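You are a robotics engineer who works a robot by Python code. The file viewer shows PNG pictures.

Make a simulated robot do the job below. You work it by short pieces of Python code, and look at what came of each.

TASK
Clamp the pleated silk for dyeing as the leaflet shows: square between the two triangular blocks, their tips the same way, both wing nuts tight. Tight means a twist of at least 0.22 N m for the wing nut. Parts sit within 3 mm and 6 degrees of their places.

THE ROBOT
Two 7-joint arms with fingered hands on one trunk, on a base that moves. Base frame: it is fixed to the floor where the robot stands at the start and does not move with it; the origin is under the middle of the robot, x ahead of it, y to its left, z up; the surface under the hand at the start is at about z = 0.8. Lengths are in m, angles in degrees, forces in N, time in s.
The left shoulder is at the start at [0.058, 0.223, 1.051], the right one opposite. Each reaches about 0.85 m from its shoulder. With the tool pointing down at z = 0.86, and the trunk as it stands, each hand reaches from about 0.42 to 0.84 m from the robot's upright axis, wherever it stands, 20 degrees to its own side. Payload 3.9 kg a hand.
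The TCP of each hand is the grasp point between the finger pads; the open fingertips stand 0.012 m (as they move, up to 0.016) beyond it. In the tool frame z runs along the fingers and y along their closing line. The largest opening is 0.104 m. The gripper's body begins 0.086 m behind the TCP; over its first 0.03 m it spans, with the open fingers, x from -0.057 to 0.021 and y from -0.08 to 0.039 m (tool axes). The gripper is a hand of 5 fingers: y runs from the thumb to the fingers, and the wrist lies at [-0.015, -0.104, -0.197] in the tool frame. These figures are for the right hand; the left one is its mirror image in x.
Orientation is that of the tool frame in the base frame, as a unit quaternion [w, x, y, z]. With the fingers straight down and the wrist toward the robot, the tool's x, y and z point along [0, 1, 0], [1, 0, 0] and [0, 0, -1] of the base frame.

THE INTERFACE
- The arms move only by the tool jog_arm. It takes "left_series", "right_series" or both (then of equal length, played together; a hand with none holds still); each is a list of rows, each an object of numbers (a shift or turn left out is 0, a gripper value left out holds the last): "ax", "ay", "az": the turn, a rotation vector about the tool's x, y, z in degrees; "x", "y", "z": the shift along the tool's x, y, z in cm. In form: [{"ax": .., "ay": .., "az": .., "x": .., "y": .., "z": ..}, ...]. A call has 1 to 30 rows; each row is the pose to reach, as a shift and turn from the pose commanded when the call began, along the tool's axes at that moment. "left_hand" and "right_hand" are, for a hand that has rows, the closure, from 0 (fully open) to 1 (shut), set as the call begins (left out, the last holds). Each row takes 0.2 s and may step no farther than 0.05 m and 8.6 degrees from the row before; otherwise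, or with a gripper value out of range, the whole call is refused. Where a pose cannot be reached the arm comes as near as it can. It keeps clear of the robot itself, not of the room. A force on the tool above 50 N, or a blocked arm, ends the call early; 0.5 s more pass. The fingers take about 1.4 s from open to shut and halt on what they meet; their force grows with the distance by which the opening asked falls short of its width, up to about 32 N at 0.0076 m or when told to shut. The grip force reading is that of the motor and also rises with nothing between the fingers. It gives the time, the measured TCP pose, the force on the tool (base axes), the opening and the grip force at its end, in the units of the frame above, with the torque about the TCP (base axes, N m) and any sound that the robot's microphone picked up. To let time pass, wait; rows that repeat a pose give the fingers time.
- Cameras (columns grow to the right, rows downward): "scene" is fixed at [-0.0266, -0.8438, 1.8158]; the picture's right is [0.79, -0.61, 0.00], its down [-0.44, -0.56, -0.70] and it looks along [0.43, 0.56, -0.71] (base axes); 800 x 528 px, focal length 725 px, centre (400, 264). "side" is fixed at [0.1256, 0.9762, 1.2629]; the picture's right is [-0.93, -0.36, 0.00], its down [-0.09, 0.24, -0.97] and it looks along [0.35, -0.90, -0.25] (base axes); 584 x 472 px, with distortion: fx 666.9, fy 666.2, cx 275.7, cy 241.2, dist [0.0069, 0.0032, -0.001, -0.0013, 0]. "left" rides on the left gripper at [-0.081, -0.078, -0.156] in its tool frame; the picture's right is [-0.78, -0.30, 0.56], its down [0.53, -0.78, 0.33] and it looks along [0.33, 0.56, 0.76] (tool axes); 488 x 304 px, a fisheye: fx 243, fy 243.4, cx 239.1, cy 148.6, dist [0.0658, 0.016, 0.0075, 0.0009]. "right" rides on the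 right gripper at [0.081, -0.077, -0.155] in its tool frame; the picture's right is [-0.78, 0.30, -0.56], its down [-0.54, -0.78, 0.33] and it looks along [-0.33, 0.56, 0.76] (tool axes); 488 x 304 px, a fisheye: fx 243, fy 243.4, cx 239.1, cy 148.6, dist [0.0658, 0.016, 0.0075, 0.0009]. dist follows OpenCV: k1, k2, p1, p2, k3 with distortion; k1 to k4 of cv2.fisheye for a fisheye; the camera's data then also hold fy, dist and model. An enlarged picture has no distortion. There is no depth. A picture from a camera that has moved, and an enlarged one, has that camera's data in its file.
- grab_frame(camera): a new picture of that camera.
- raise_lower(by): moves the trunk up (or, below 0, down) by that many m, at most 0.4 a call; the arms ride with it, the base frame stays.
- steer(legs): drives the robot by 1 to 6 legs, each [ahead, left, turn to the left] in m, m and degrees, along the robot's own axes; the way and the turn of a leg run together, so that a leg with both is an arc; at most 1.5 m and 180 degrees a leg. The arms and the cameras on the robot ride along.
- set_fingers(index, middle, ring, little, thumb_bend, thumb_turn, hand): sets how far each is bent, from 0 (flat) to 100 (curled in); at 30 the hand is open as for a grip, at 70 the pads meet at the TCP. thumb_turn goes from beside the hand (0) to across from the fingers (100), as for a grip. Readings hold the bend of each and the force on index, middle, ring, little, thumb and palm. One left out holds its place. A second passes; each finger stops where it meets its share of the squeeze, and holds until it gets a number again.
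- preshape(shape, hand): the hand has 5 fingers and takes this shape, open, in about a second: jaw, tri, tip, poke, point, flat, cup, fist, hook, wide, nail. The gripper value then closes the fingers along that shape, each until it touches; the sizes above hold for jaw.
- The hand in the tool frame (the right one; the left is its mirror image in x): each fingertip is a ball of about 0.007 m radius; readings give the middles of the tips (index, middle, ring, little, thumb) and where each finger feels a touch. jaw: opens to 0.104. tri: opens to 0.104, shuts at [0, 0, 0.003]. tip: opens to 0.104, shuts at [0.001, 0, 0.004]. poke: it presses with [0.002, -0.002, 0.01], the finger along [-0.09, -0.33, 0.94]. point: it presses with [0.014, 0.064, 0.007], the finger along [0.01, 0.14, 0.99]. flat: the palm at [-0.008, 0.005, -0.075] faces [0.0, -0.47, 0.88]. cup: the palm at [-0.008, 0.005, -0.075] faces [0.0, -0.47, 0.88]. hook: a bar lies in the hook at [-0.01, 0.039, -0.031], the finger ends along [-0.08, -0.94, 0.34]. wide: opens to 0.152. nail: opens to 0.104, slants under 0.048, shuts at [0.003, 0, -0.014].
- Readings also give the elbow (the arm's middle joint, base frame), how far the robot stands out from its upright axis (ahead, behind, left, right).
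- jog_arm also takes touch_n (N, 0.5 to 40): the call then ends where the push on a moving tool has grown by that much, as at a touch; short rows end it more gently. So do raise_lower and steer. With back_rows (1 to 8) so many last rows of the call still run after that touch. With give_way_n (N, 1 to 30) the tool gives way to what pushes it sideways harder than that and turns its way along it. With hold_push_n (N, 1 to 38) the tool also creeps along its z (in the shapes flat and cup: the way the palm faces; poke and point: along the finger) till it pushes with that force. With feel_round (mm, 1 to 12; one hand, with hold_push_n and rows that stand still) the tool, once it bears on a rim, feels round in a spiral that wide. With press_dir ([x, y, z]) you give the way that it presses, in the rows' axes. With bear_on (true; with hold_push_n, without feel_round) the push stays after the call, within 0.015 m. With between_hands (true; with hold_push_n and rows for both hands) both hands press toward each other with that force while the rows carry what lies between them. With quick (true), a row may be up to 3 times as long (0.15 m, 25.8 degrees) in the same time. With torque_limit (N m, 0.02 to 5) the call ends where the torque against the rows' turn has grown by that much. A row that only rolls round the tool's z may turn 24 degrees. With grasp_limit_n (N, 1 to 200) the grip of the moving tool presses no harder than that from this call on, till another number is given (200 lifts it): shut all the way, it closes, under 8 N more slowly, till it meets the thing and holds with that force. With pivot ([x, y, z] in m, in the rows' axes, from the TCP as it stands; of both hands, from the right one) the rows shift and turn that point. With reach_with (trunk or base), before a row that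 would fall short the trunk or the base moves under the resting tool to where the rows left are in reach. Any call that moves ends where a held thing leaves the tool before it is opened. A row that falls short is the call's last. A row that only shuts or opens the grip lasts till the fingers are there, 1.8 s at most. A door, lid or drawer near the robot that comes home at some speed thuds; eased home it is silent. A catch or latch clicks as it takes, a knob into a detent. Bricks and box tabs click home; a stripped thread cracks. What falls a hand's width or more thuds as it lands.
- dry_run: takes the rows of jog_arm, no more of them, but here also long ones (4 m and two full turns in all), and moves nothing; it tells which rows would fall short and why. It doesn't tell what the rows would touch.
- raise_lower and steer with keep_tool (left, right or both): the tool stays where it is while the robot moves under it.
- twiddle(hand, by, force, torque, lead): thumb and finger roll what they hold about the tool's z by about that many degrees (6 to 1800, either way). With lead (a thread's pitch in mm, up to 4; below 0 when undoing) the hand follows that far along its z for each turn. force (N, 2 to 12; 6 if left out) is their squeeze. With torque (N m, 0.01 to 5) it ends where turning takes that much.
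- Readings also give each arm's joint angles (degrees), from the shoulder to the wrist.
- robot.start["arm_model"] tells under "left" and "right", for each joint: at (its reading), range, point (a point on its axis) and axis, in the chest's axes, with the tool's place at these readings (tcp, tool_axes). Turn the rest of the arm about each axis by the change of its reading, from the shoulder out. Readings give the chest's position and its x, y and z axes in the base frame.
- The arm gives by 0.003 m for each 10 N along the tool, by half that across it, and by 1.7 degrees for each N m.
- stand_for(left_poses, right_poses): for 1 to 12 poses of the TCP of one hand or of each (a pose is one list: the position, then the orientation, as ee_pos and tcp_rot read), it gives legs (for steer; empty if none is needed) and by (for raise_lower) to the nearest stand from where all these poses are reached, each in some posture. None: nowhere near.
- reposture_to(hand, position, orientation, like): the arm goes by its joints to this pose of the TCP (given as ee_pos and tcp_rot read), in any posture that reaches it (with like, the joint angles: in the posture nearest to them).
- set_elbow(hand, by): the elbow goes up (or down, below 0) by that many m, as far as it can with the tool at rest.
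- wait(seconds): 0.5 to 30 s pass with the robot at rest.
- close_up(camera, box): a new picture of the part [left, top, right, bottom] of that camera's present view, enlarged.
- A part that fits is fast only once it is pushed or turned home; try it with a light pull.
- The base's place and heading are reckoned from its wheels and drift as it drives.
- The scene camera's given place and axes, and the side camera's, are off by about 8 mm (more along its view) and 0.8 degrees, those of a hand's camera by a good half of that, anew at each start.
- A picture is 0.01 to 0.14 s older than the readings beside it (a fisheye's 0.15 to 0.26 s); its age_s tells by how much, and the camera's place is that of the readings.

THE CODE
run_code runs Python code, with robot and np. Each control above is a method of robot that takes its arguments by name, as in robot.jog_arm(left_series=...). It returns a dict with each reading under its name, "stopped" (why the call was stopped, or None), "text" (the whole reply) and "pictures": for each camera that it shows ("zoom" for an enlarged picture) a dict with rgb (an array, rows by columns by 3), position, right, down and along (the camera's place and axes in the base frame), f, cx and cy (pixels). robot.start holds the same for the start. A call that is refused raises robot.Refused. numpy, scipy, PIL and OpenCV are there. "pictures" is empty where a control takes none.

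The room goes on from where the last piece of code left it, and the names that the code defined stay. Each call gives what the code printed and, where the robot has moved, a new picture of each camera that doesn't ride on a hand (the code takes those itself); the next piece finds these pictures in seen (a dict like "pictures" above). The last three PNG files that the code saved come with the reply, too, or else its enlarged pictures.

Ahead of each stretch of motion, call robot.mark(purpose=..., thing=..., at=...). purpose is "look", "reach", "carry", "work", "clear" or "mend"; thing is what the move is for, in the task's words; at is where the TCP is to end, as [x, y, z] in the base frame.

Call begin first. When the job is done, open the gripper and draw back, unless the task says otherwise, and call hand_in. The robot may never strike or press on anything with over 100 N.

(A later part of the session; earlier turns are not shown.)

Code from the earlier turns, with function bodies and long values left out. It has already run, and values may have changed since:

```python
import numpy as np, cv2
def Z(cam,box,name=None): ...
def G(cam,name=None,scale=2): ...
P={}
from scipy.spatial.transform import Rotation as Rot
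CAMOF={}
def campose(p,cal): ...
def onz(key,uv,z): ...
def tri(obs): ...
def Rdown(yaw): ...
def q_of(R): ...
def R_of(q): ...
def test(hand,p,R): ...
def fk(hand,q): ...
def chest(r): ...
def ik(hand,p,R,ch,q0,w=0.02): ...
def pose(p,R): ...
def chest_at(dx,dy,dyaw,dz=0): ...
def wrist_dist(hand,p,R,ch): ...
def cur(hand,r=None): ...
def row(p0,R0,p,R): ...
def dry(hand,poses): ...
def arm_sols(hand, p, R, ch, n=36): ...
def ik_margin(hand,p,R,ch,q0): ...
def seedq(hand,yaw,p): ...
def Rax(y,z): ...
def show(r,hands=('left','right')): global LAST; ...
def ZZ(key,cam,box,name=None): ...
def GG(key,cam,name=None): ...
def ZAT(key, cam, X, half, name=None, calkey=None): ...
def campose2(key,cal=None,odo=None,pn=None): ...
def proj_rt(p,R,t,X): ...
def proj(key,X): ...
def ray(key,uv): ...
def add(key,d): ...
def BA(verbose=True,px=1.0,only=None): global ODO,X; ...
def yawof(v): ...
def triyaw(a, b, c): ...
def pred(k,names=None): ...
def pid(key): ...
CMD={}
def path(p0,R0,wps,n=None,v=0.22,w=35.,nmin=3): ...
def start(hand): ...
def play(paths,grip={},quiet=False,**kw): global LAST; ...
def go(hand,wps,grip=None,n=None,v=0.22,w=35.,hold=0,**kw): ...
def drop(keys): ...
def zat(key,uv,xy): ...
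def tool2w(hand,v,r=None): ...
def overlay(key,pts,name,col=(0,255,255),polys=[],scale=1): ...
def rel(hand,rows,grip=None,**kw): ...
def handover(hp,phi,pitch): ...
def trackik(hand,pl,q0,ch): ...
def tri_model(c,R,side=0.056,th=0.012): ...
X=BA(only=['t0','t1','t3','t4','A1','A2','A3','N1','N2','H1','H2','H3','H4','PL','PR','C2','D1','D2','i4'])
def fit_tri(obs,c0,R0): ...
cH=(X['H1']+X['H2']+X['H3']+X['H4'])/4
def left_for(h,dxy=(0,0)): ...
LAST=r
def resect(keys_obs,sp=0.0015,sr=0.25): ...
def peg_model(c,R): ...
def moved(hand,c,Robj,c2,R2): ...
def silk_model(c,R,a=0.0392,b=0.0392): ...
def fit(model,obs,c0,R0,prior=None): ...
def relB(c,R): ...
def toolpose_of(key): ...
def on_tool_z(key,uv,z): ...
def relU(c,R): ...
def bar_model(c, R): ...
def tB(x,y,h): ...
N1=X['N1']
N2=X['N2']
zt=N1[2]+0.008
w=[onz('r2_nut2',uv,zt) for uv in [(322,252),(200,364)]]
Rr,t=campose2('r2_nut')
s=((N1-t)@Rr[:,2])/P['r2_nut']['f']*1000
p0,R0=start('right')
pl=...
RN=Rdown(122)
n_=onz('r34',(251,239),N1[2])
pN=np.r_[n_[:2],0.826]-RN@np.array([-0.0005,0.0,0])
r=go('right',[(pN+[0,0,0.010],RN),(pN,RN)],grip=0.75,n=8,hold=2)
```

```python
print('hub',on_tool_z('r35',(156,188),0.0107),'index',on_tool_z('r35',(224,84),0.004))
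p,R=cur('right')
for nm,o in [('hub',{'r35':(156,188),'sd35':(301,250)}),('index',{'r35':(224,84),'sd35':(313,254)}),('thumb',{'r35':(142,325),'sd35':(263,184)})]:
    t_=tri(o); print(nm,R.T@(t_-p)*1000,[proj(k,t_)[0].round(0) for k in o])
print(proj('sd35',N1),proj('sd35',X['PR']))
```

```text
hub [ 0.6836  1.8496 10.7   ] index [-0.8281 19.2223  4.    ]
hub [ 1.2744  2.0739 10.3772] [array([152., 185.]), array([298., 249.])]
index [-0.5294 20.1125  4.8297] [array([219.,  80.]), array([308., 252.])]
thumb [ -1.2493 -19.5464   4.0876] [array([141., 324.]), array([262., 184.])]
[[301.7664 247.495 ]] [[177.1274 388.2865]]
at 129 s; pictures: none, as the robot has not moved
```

```python
r=rel('right',[(1.7,1.2,3),(2.0,1.4,6.5),(2.0,1.4,8.5),(2.0,1.4,8.9),(2.0,1.4,8.9)],grip=0.79)
ZZ('r36','right',[205,150,285,230],'a.png'); ZAT('sd36','side',N1,22,'b.png')
print('hub',on_tool_z('r36',(156,188),0.002))
```

```text
right rows 5 err mm [ 0.5 -0.1  2.5] deg [-0.4 -0.1  0.2]
t 130.7 stopped None
right [ 0.5773 -0.2601  0.8196] z [ 0.002 -0.008 -1.   ] yaw 122.2 F [-0.5, -0.9, 0.8] T [-0.02, 0.01, -0.01] gap 0.0175 gf 1.8 [0.4, 0.0, 0.0, 0.0, 0.7, 0.0]
    q [75.8, 56.6, -59.0, 78.1, 112.0, -100.6, -91.4] tips [[0.0008, 0.0132, 0.0032], [-0.0091, -0.0038, -0.0533], [-0.0249, -0.0073, -0.0628], [-0.036, -0.008, -0.067], [0.001, -0.0142, 0.0033]]
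["right joints allow a turn about the tool's z of: [240.0, -90.0]"]
hub [7.9559 5.7999 2.    ]
at 131 s; pictures: scene, side, a.png, b.png
```

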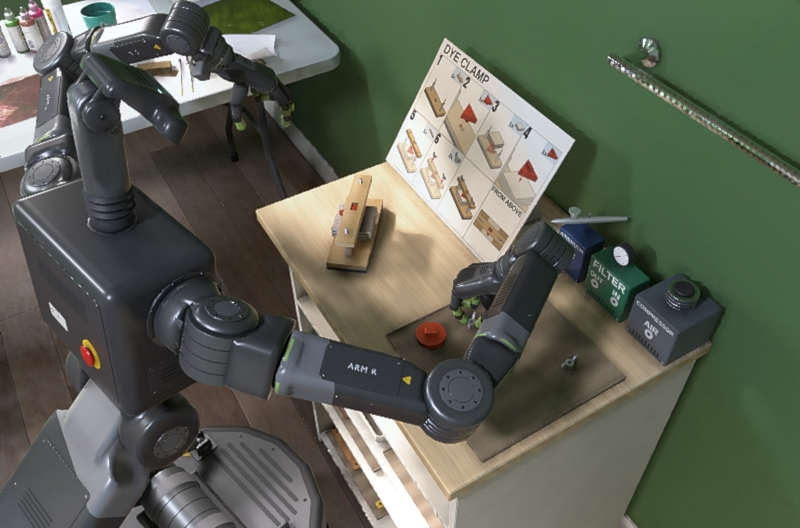

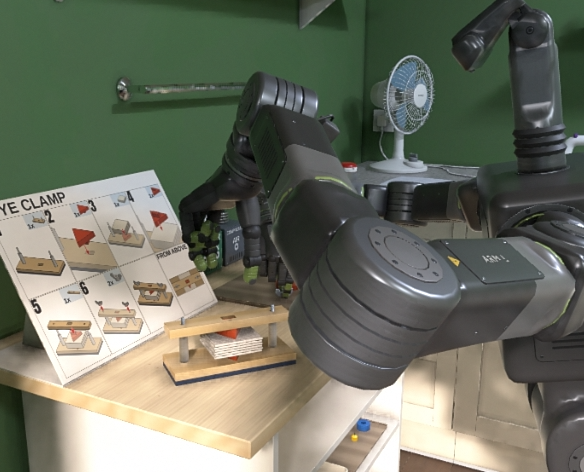

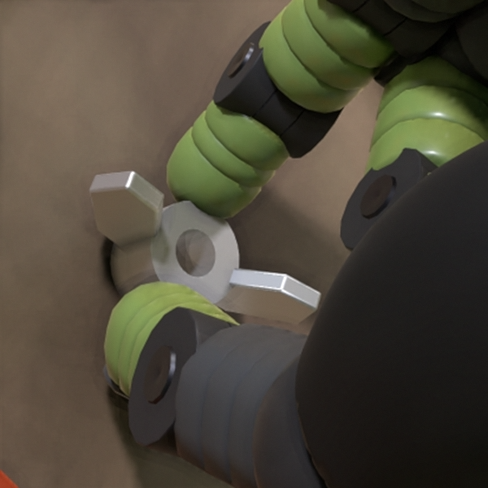

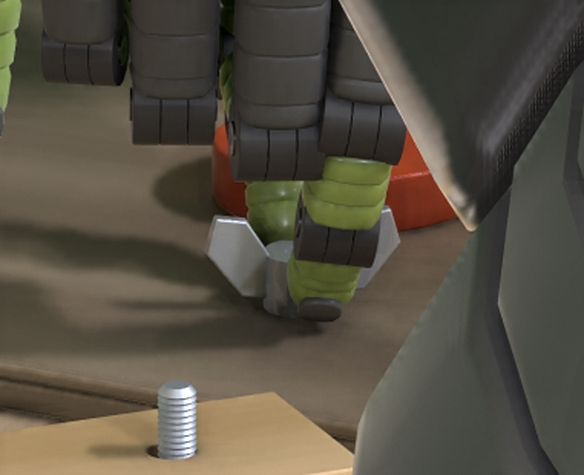

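```python
r=rel('right',[(0,0,1.2),(0,0,2.2),(0,0,2.2)])
```

```text
right rows 3 err mm [ 0.2 -0.2  4.3] deg [-0.5 -0.   0.2]
t 131.7 stopped stopped in row 3 (right hand): the held thing left the tool; the commanded pose is now the measured one
right [ 0.577  -0.2602  0.8192] z [ 0.    -0.008 -1.   ] yaw 122.2 F [0.9, -1.1, 1.4] T [0.01, 0.08, -0.02] gap 0.0225 gf 0.0 [1.7, 0.0, 0.0, 0.0, 0.1, 0.1]
    q [75.8, 56.6, -59.0, 78.1, 112.0, -100.6, -91.3] tips [[0.0004, 0.0177, 0.0039], [-0.0087, -0.004, -0.0464], [-0.0249, -0.0068, -0.0566], [-0.0363, -0.0075, -0.0613], [-0.0001, -0.0193, 0.0035]]
["right joints allow a turn about the tool's z of: [240.0, -90.0]", 'stopped in row 3 (right hand): the held thing left the tool; the commanded pose is now the measured one']
at 132 s; pictures: scene, side
```

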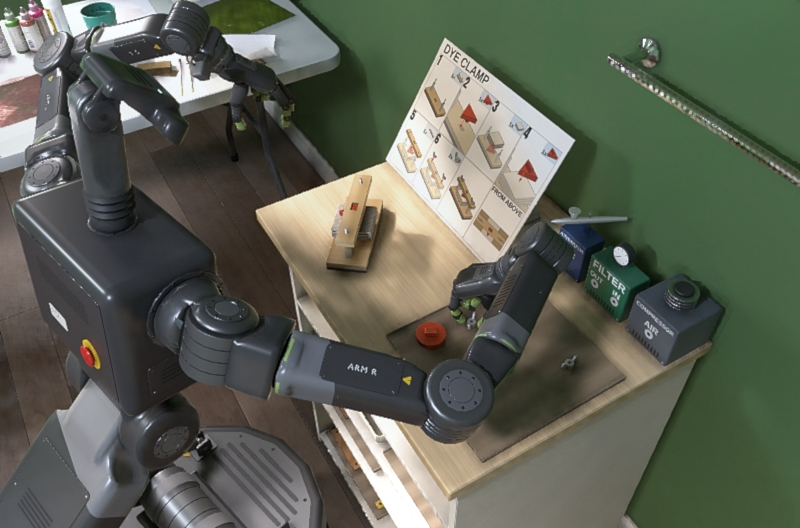

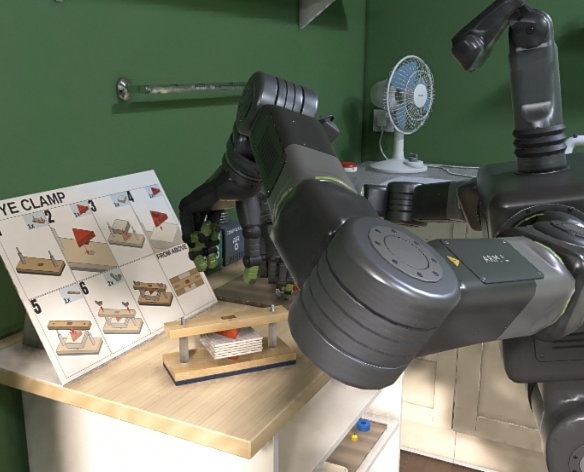

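```python
CMD['right']=None
r=rel('right',[(0,0,0),(0,0,0.3),(0,0,0.6),(0,0,0.8),(0,0,0.8),(0,0,0.8)],grip=1.0,grasp_limit_n=7.5)
ZZ('r37','right',[205,150,285,230],'a.png'); ZAT('sd37','side',N1,22,'b.png'); ZAT('sc37','scene',N1,22,'c.png')
```

```text
right rows 6 err mm [-0.7 -0.9  0.2] deg [ 0.3 -0.   0. ]
t 133.8 stopped None
right [ 0.5763 -0.2611  0.8186] z [ 0.001 -0.004 -1.   ] yaw 122.2 F [-0.8, 0.1, 3.0] T [0.02, 0.0, 0.01] gap 0.0089 gf 7.3 [8.5, 0.0, 0.1, 0.0, 6.8, 0.0]
    q [75.7, 56.6, -59.0, 78.1, 112.1, -100.6, -91.4] tips [[0.0005, 0.0124, 0.0044], [-0.0078, -0.0032, -0.0574], [-0.0252, -0.0064, -0.0644], [-0.0368, -0.0063, -0.0701], [0.0002, -0.0136, 0.0034]]
["right joints allow a turn about the tool's z of: [240.0, -90.0]"]
at 134 s; pictures: scene, side, a.png, b.png, c.png
```

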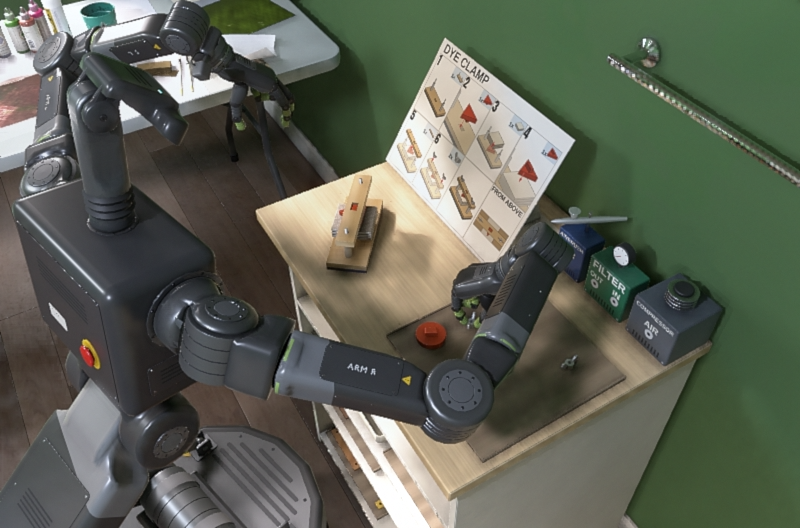

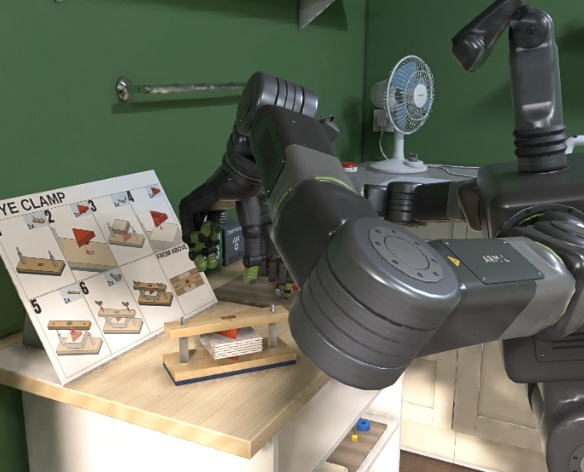

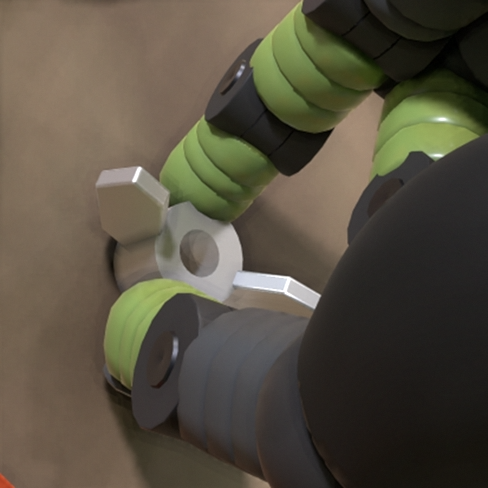

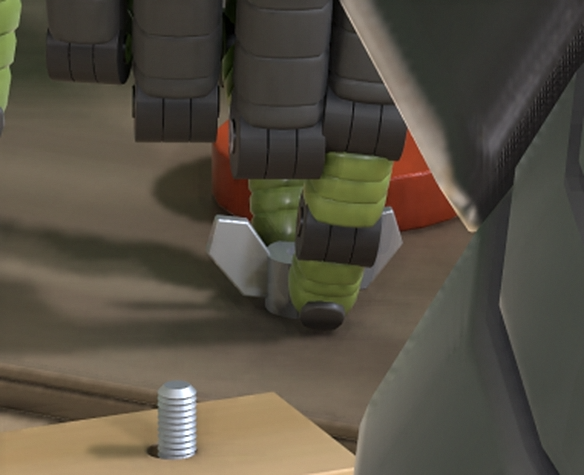

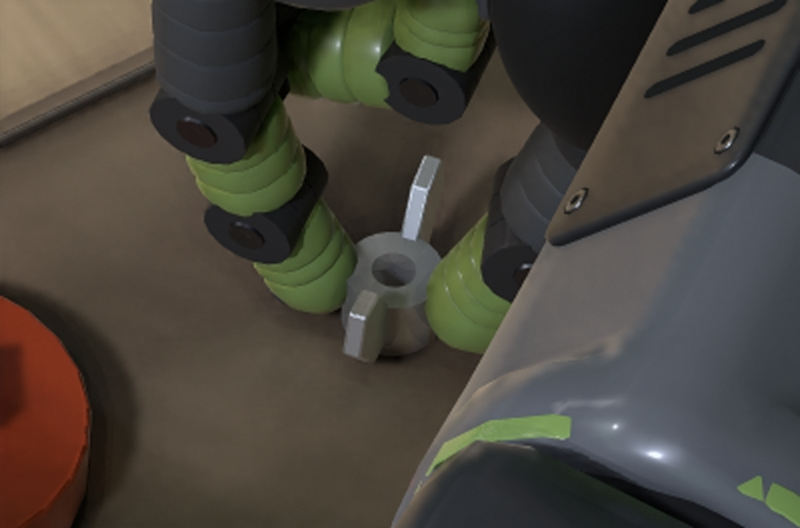

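```python
tn=on_tool_z('r37',(199,253),0.002)/1000; print(tn)
PRt=X['PR']; PLt=X['PL']
p0,R0=cur('right')
for nm,b,ys in [('PR',PRt,(150,140)),('PL',PLt,(135,120))]:
  for y0 in ys:
    poses=[(p0+[0,0,0.05],R0),(np.r_[b[:2],0.94],Rdown(y0))]+[(np.r_[b[:2],0.902],Rdown(y0-d)) for d in range(0,201,20)]
    print(nm,y0,dry('right',poses).split('\n')[0])
```

```text
[-0.0019  0.0007  0.002 ]
PR 150 every row is in reach
PR 140 right hand would fall short: row 13 (row 13: joint 6, 7 at its end (1 is at the shoulder); short by 0.002 m and 42.0 degrees; another posture of the arm reaches the last pose; with reach_with the robot looks for a place from which the rows are in reach)
PL 135 right hand would fall short: row 12, 13 (row 12: the arm would meet the other arm; short by 0.001 m and 9.0 degrees; the last pose is in reach with the trunk moved by -0.05 m; with reach_with the robot looks for a place from which the rows are in reach)
PL 120 right hand would fall short: row 11, 12, 13 (row 11: the arm would meet the other arm; short by 0.0 m and 4.0 degrees; another posture of the arm reaches the last pose; with reach_with the robot looks for a place from which the rows are in reach)
at 134 s; pictures: scene, side
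```

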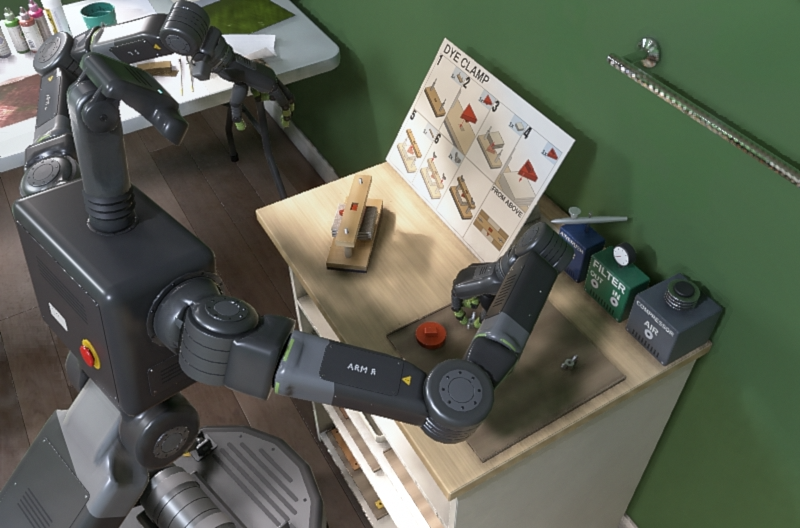

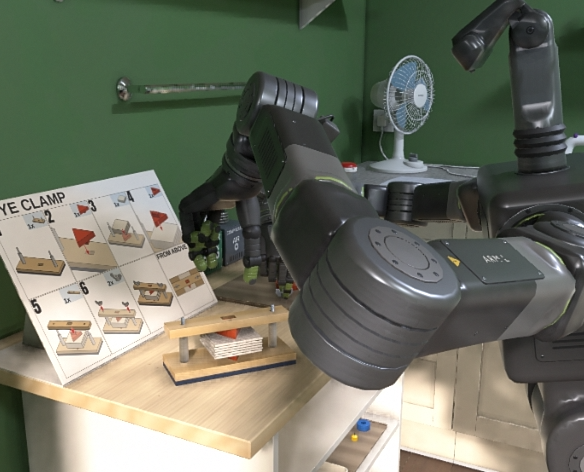

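```python
RP=Rdown(150); pP=np.r_[PRt[:2],0.9085]-RP@np.array([-0.0015,0.0005,0])
robot.mark(purpose='carry',thing='wing nut',at=[float(pP[0]),float(pP[1]),0.902])
p0,R0=start('right')
r=go('right',[(p0+[-0.002,0.003,0.04],R0),(np.array([0.535,-0.12,0.925]),Rdown(136)),(pP+[0.002,-0.008,0.02],RP),(pP,RP)],n=20,hold=2,grip=1.0,grasp_limit_n=9)
ZZ('r38','right',[205,150,285,230],'a.png'); ZAT('sd38','side',PRt+[0,0,0.008],22,'b.png'); ZAT('sc38','scene',PRt+[0,0,0.008],22,'c.png')
for k in ['r38','sd38','sc38']: pred(k,['PR'])
```

```text
right rows 22 err mm [-1.   0.1 -0.9] deg [ 0.2 -0.3 -0.2]
t 139.3 stopped None
right [0.496  0.0125 0.9076] z [ 0.005  0.003 -1.   ] yaw 149.8 F [-0.2, 0.6, -1.2] T [0.01, 0.0, 0.0] gap 0.0109 gf 3.7 [3.9, 0.1, 0.0, 0.0, 4.0, 0.0]
    q [88.0, 23.4, -62.8, 87.5, 115.2, -102.8, -71.5] tips [[0.0005, 0.0124, 0.0044], [-0.0078, -0.0023, -0.0556], [-0.0252, -0.0052, -0.0634], [-0.0356, -0.0059, -0.0679], [-0.0003, -0.014, 0.0023]]
["right joints allow a turn about the tool's z of: [270.0, -100.0]"]
r38 {'PR': [148.0, 272.0]}
sd38 {'PR': [296.0, 291.0]}
sc38 {'PR': [413.0, 305.0]}
at 139 s; pictures: scene, side, a.png, b.png, c.png
```

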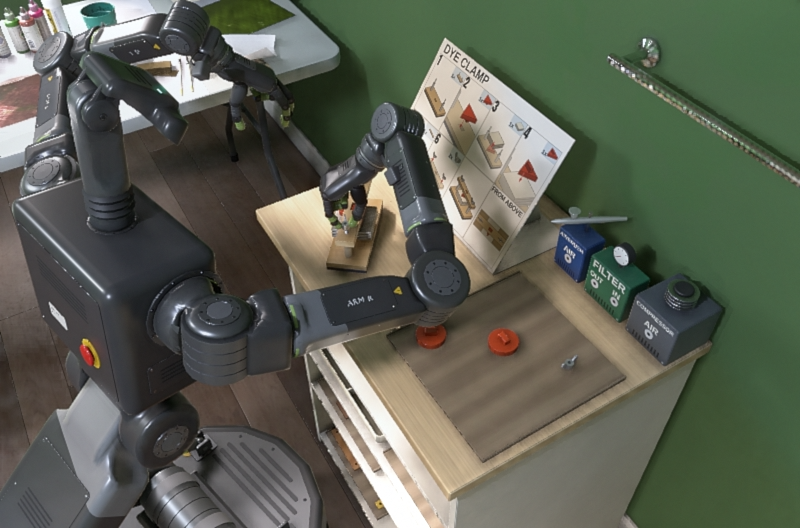

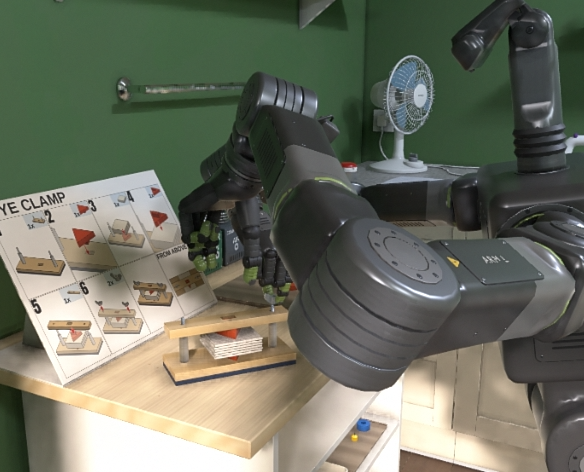

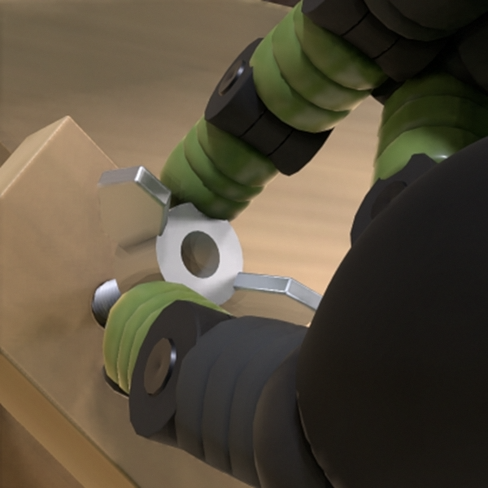

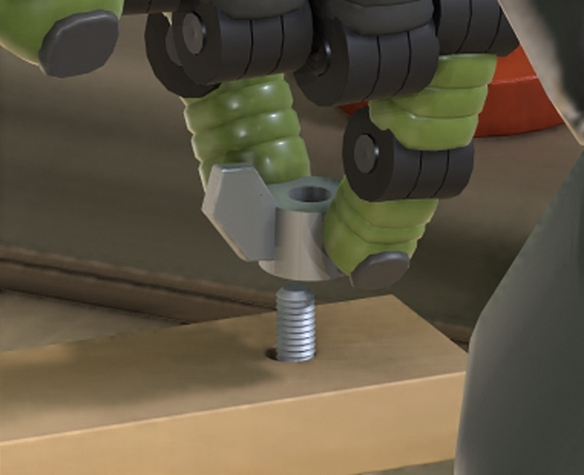

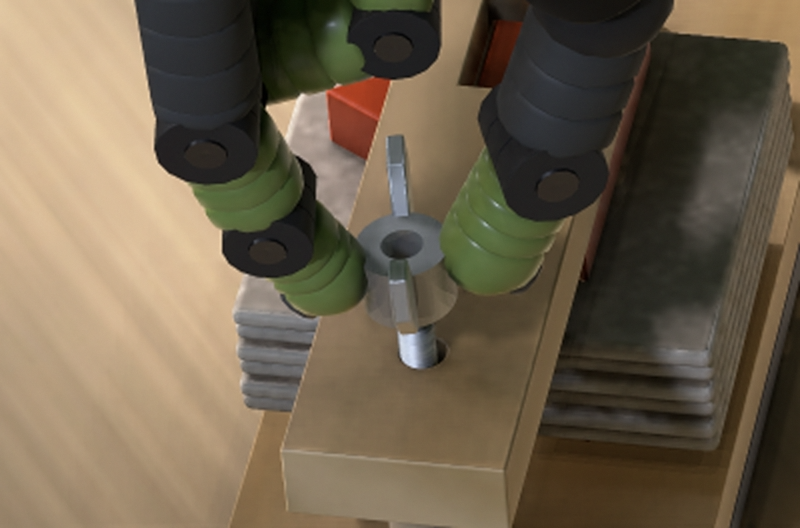

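```python
hub=tri({'sd38':(310,195),'sc38':(401,244)}); print(hub,(hub-PRt)*1000,proj('sd38',hub),proj('sc38',hub))
print(proj('sc38',PRt-[0,0,0.010]),proj('sd38',PRt-[0,0,0.010]))
p,R=cur('right'); print('hub in tool',R.T@(hub-p)*1000)
def circ(c,r,n=24): a=np.linspace(0,2*np.pi,n,endpoint=False); return c+np.c_[r*np.cos(a),r*np.sin(a),0*a]
for k,nm in [('sd38','a.png'),('sc38','b.png')]:
    overlay(k,[],nm,polys=[circ(hub,0.0072),circ(hub,0.003),circ(hub-[0,0,0.0115],0.0072),circ(PRt,0.003),circ(PRt-[0,0,0.01],0.003)],scale=2)
```

```text
[0.4954 0.0127 0.9059] [-1.9145 -1.2957 15.1152] [[310.3145 195.2354]] [[401.2189 243.6911]]
[[416.461  351.2051]] [[295.7702 353.2036]]
hub in tool [0.1259 0.6031 1.7433]
at 139 s; pictures: a.png, b.png
```

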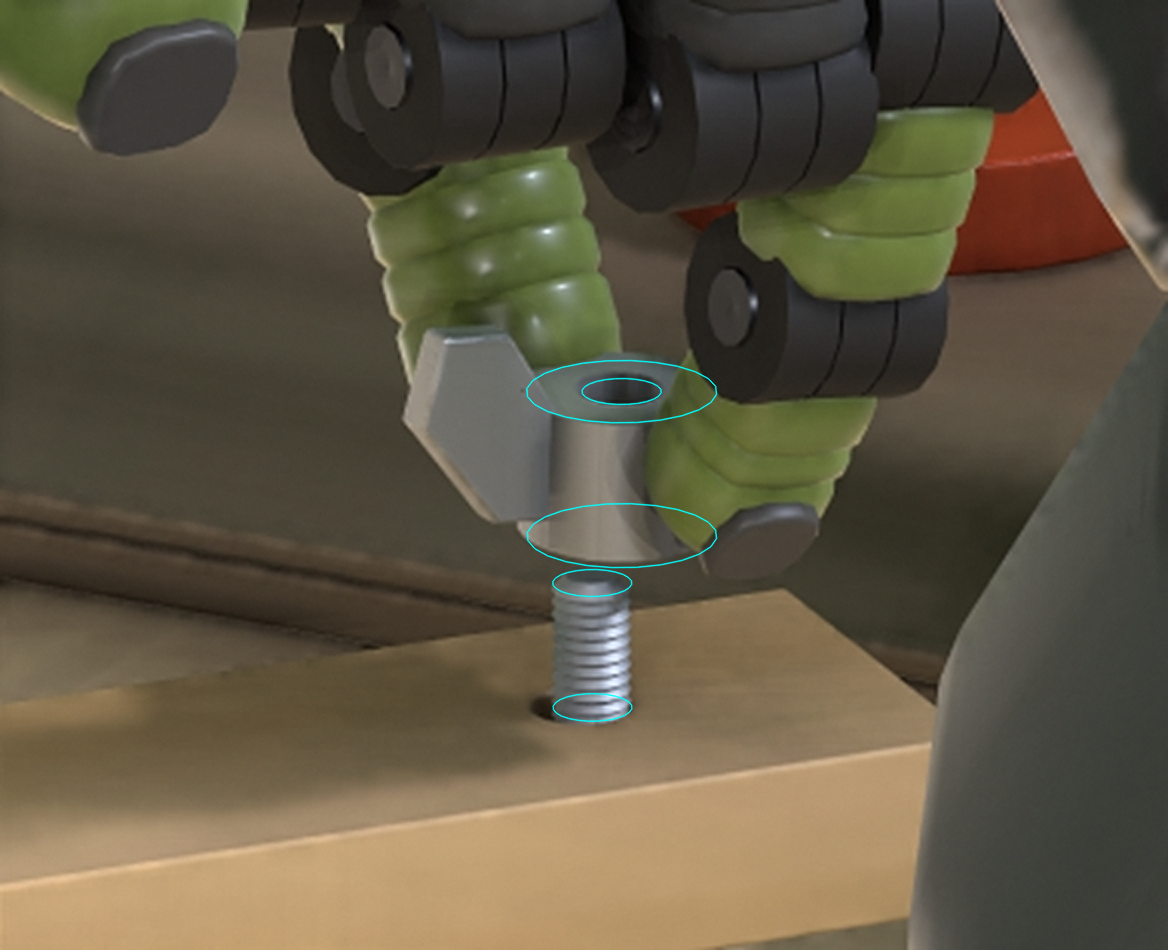

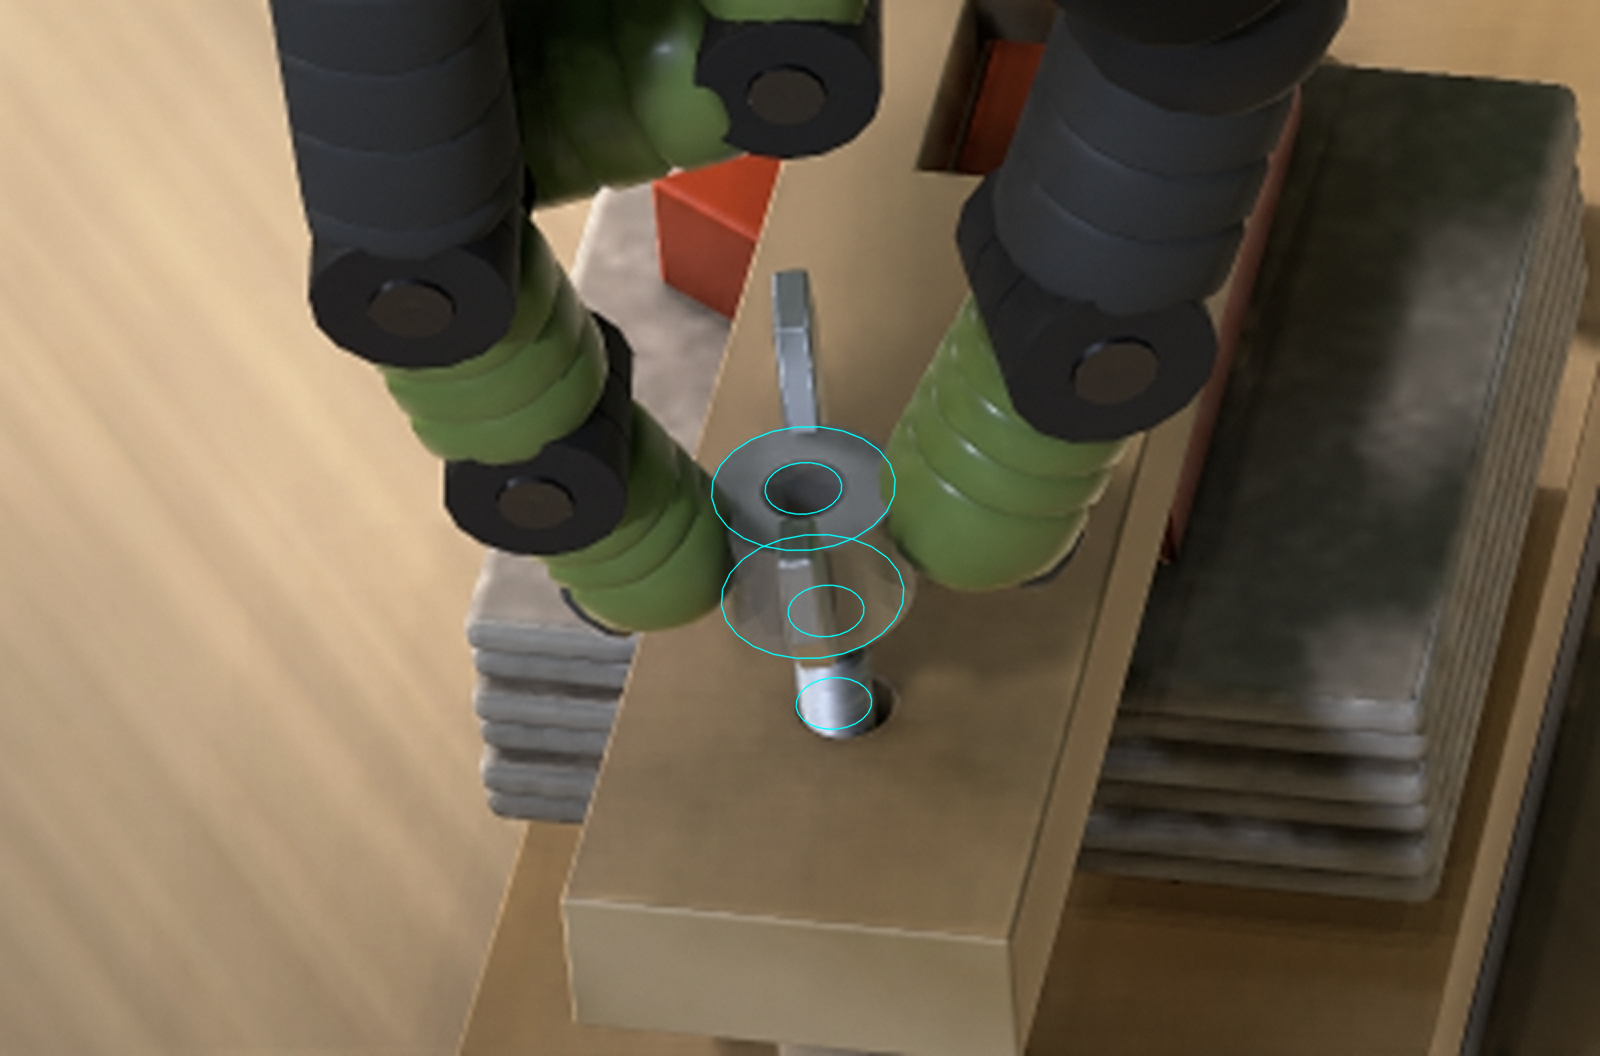

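```python
bot=hub+np.array([0.0005,0.0001,-0.0115]); Rtilt=Rot.from_rotvec([0,np.radians(1.2),0]).as_matrix()
pl=[moved('right',bot,np.eye(3),PRt+[0,0,h/1000],Rtilt) for h in (3.2,2.5,1.5,0.7,0,-0.8,-1.6,-2.4,-3.2,-4,-4.8,-5.6)]
r=play({'right':pl},touch_n=3)
def nutpics(tag,b,h=0.008):
    ZZ('r'+tag,'right',[205,150,285,230],'a.png'); ZAT('sd'+tag,'side',b+[0,0,h],22,'b.png'); ZAT('sc'+tag,'scene',b+[0,0,h],22,'c.png')
nutpics('39',PRt)
```

```text
right rows 12 err mm [-1.2 -1.  -1.9] deg [ 0.5 -0.4 -0.3]
t 142.0 stopped None
right [0.4975 0.0126 0.8974] z [-0.014  0.008 -1.   ] yaw 149.7 F [-0.9, -0.6, 0.3] T [-0.01, 0.01, 0.0] gap 0.0108 gf 3.5 [4.5, 0.0, 0.0, 0.1, 3.6, 0.0]
    q [86.9, 23.0, -63.0, 86.0, 114.9, -102.8, -72.8] tips [[0.0005, 0.0124, 0.0044], [-0.0078, -0.0023, -0.0556], [-0.0252, -0.0052, -0.0634], [-0.0356, -0.0059, -0.0679], [0.0015, -0.0139, 0.0021]]
["right joints allow a turn about the tool's z of: [270.0, -100.0]"]
at 142 s; pictures: scene, side, a.png, b.png, c.png
```

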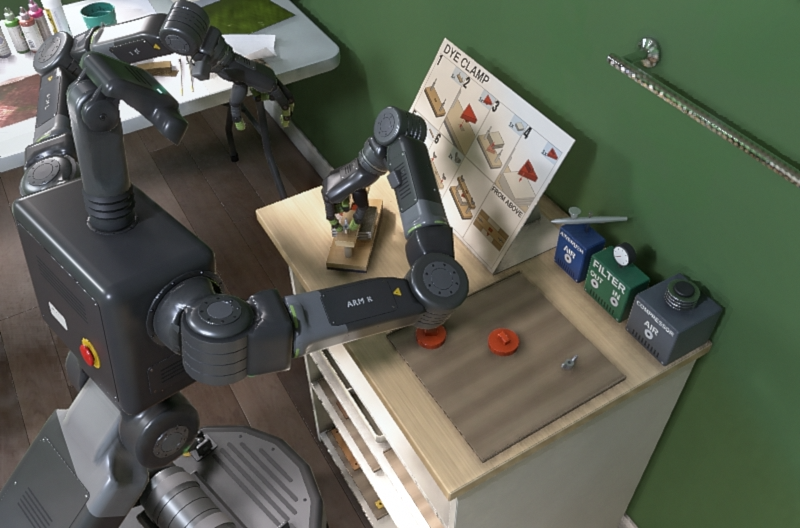

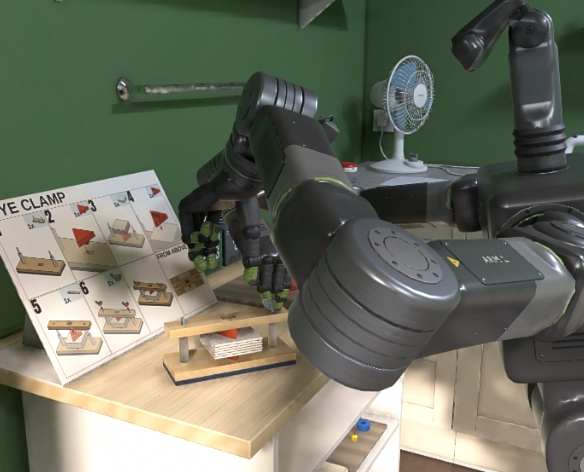

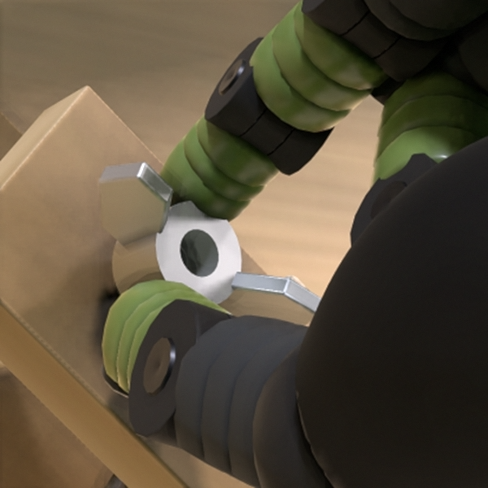

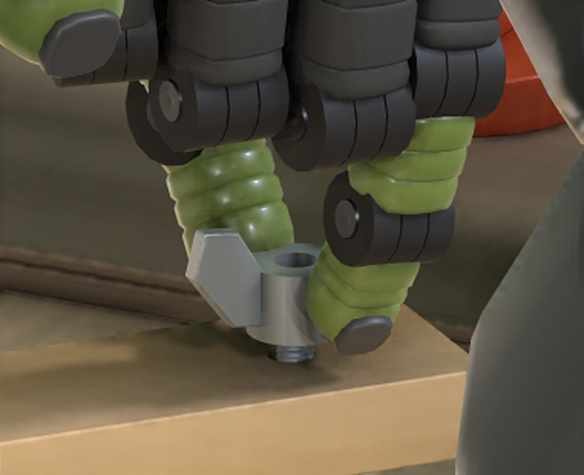

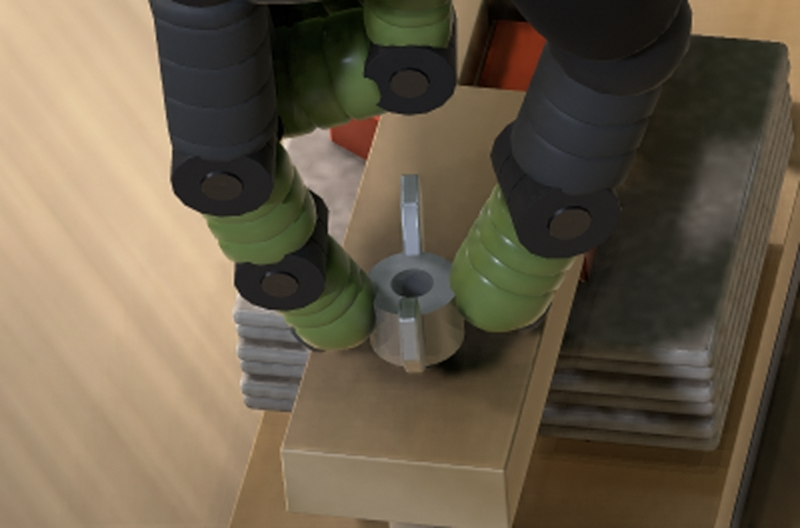

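```python
def hubz(tag,sd,sc,b):
    h=tri({'sd'+tag:sd,'sc'+tag:sc}); print('hub top rel bolt tip',((h-b)*1000).round(2),'gap to bar',round((h[2]-0.0115-cH[2]-0.0621)*1000,2)); return h
hub=hubz('39',(294,260),(411,283),PRt)
CMD['right']=(pl[-1][0],pl[-1][1])
p0,R0=start('right')
r=play({'right':[(p0+[0,0,-d/1000],R0) for d in (0.6,1.2,1.8,2.4,3.0,3.6,4.2,4.8)]},touch_n=2.5)
nutpics('40',PRt)
```

```text
hub top rel bolt tip [ 0.14 -0.05  4.84] gap to bar 3.6
right rows 8 err mm [-1.2 -1.3  2.4] deg [ 0.5 -0.4 -0.3]
t 143.8 stopped stopped in row 6 (right hand): the force on the tool changed by as much as was asked; the commanded pose now lies on the row's line, as far along as the tool got
right [0.4975 0.0123 0.8969] z [-0.014  0.008 -1.   ] yaw 149.7 F [-0.3, 0.5, 2.2] T [0.01, 0.02, 0.0] gap 0.01 gf 6.0 [5.4, 0.0, 0.0, 0.0, 5.4, 0.0]
    q [86.8, 23.0, -63.0, 86.1, 114.8, -102.8, -72.8] tips [[0.001, 0.0116, 0.0049], [-0.0081, -0.0022, -0.0571], [-0.0252, -0.0049, -0.0635], [-0.0378, -0.0061, -0.0689], [-0.0004, -0.0129, 0.0023]]
["right joints allow a turn about the tool's z of: [270.0, -100.0]", "stopped in row 6 (right hand): the force on the tool changed by as much as was asked; the commanded pose now lies on the row's line, as far along as the tool got"]
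at 144 s; pictures: scene, side, a.png, b.png, c.png
```

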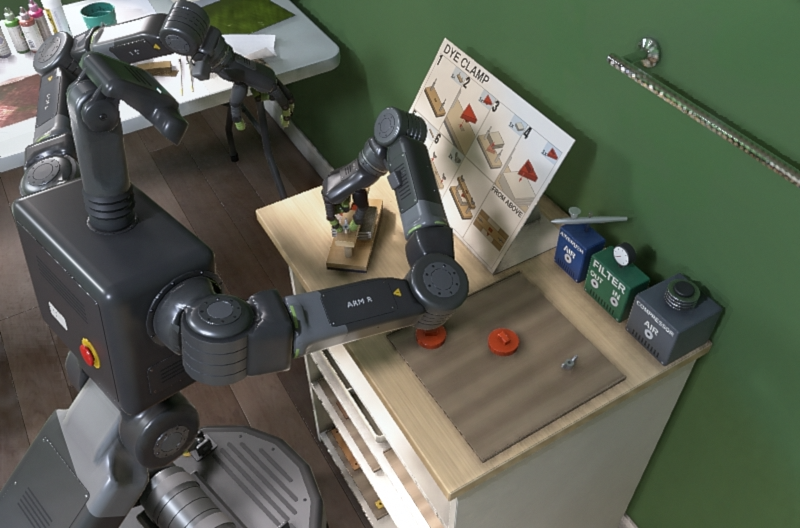

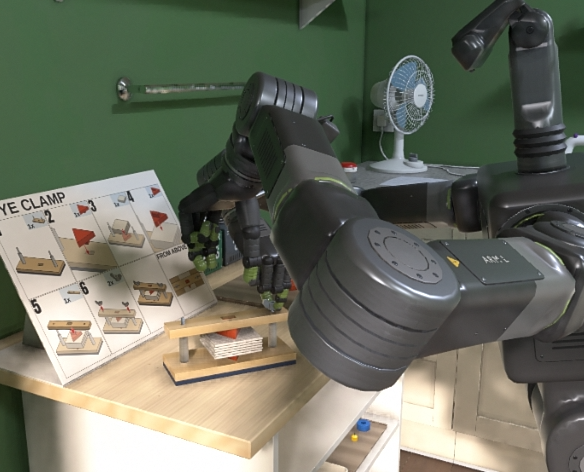

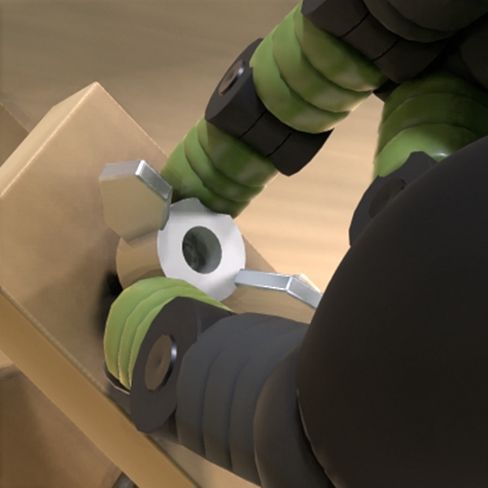

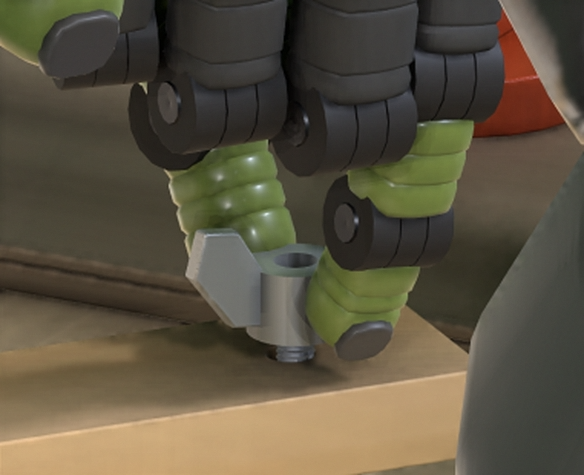

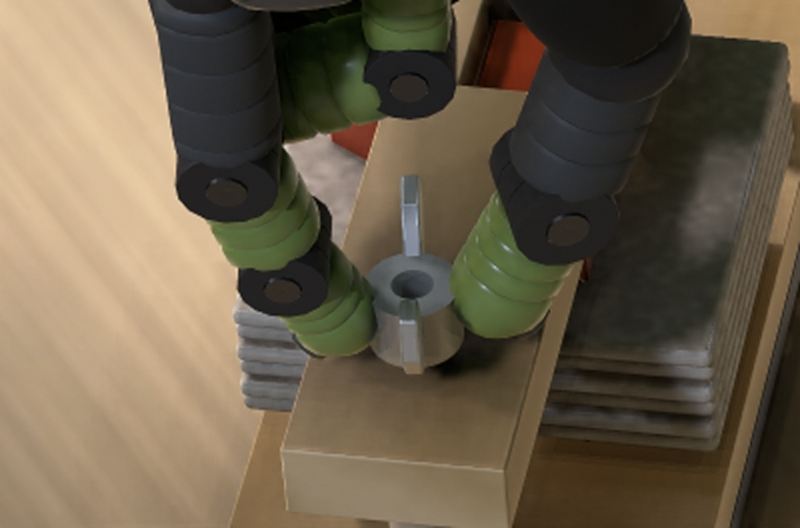

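```python
robot.mark(purpose='work',thing='wing nut',at=[0.4975,0.0125,0.895])
def turn_rows(hand,deg,piv,step=8.3,vertical=True,dz=0.0,ease=True):
    p0,R0=cur(hand); N=int(np.ceil(abs(deg)/step)); rows=[]
    c=p0+R0@np.array(piv)
    for i in range(1,N+1):
        D=Rot.from_rotvec([0,0,-np.radians(deg*i/N)]).as_matrix()
        rows.append(row(p0,R0,c+D@(p0-c)+[0,0,-dz*i/N],D@R0))
    return rows
def raw(hand,rows,grip=None,**kw):
    global LAST
    a={hand+'_series':rows}
    if grip is not None: a[hand+'_hand']=float(grip)
    r=robot.jog_arm(**a,**kw); CMD[hand]=None; show(r,[hand])
    extra=[l for l in r['text'].split('\n') if not l.startswith(('left_','right_','clock','trunk','robot x','stands','chest'))]
    if extra: print(extra)
    return r
r=raw('right',turn_rows('right',90,(-0.0015,0.0008,0.005)),hold_push_n=3,torque_limit=0.15)
nutpics('41',PRt)
```

```text
t 146.4 stopped None
right [0.4975 0.0139 0.8992] z [ 0.003  0.012 -1.   ] yaw 59.9 F [2.1, -1.5, 2.8] T [0.03, -0.02, 0.05] gap 0.0076 gf 9.2 [9.1, 0.1, 0.0, 0.0, 9.4, 0.0]
    q [84.5, 40.0, -64.2, 123.2, 71.6, -75.9, 27.5] tips [[0.0009, 0.0114, 0.0051], [-0.0087, -0.0019, -0.0581], [-0.0248, -0.0046, -0.0649], [-0.0371, -0.0057, -0.0704], [-0.0007, -0.0121, 0.0025]]
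["right joints allow a turn about the tool's z of: [170.0, -190.0]"]
at 146 s; pictures: scene, side, a.png, b.png, c.png
```

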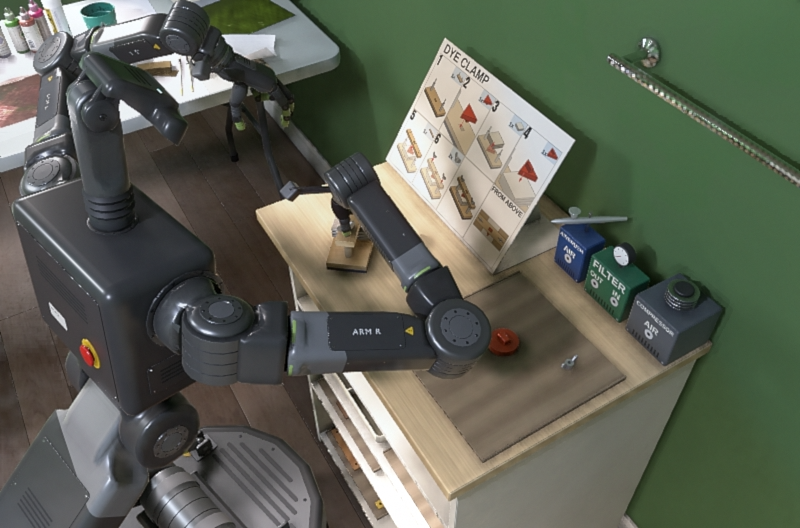

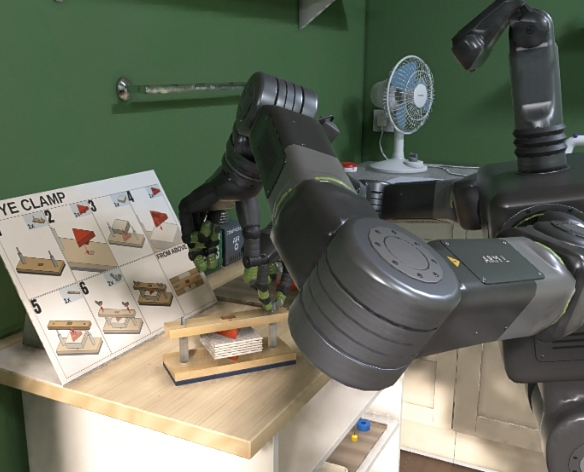

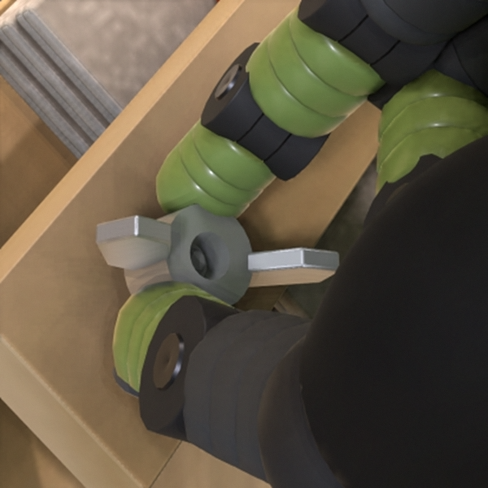

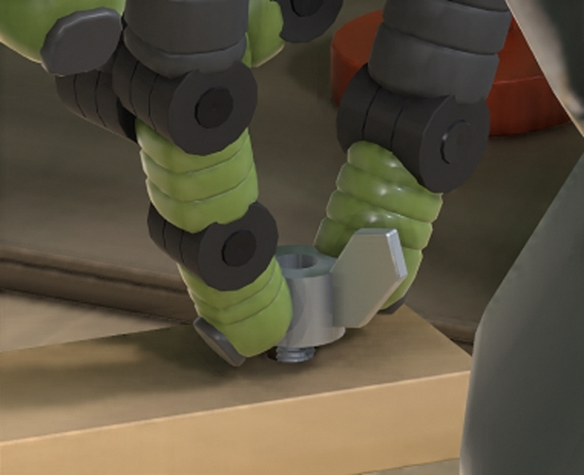

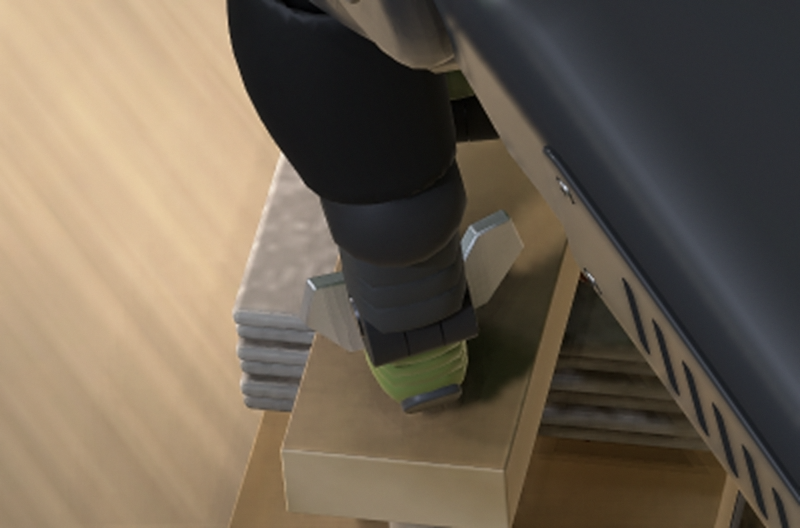

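```python
w=[onz('sc41',uv,0.9037) for uv in [(325,281),(487,219)]]; print('wings',yawof(w[1]-w[0]),np.mean(w,0)-PRt)
CMD['right']=None
r=rel('right',[(0,0,-0.5),(0,0,-1.5),(0,0,-3.5),(0,-2,-6),(-0.5,-7,-7.5),(-1,-12,-7.5),(-1,-14.5,-7.5),(-1,-14.5,-7.5),(-1,-14.5,-7.5)],grip=0.52)
ZZ('r42','right',[205,120,305,220],'a.png'); ZAT('sd42','side',PRt+[0,0,0.008],22,'b.png'); ZAT('sc42','scene',PRt+[0,0,0.008],22,'c.png')
```

```text
wings -7.901367444412446 [-0.0009 -0.0009  0.013 ]
right rows 9 err mm [-1.  -0.9 -3.8] deg [ 0.1 -0.  -0.1]
t 150.4 stopped None
right [ 0.4901 -0.0001  0.9027] z [ 0.004  0.014 -1.   ] yaw 59.7 F [1.3, 0.2, -0.3] T [0.0, 0.01, 0.01] gap 0.0502 gf 0.0 [0.0, 0.0, 0.0, 0.1, 0.0, 0.0]
    q [84.6, 42.4, -62.8, 125.5, 73.4, -76.4, 27.5] tips [[0.0, 0.0319, 0.0038], [-0.0099, -0.0043, -0.0477], [-0.0253, -0.0074, -0.0545], [-0.0356, -0.008, -0.0616], [-0.0001, -0.0325, 0.0031]]
["right joints allow a turn about the tool's z of: [180.0, -200.0]"]
at 150 s; pictures: scene, side, a.png, b.png, c.png
```

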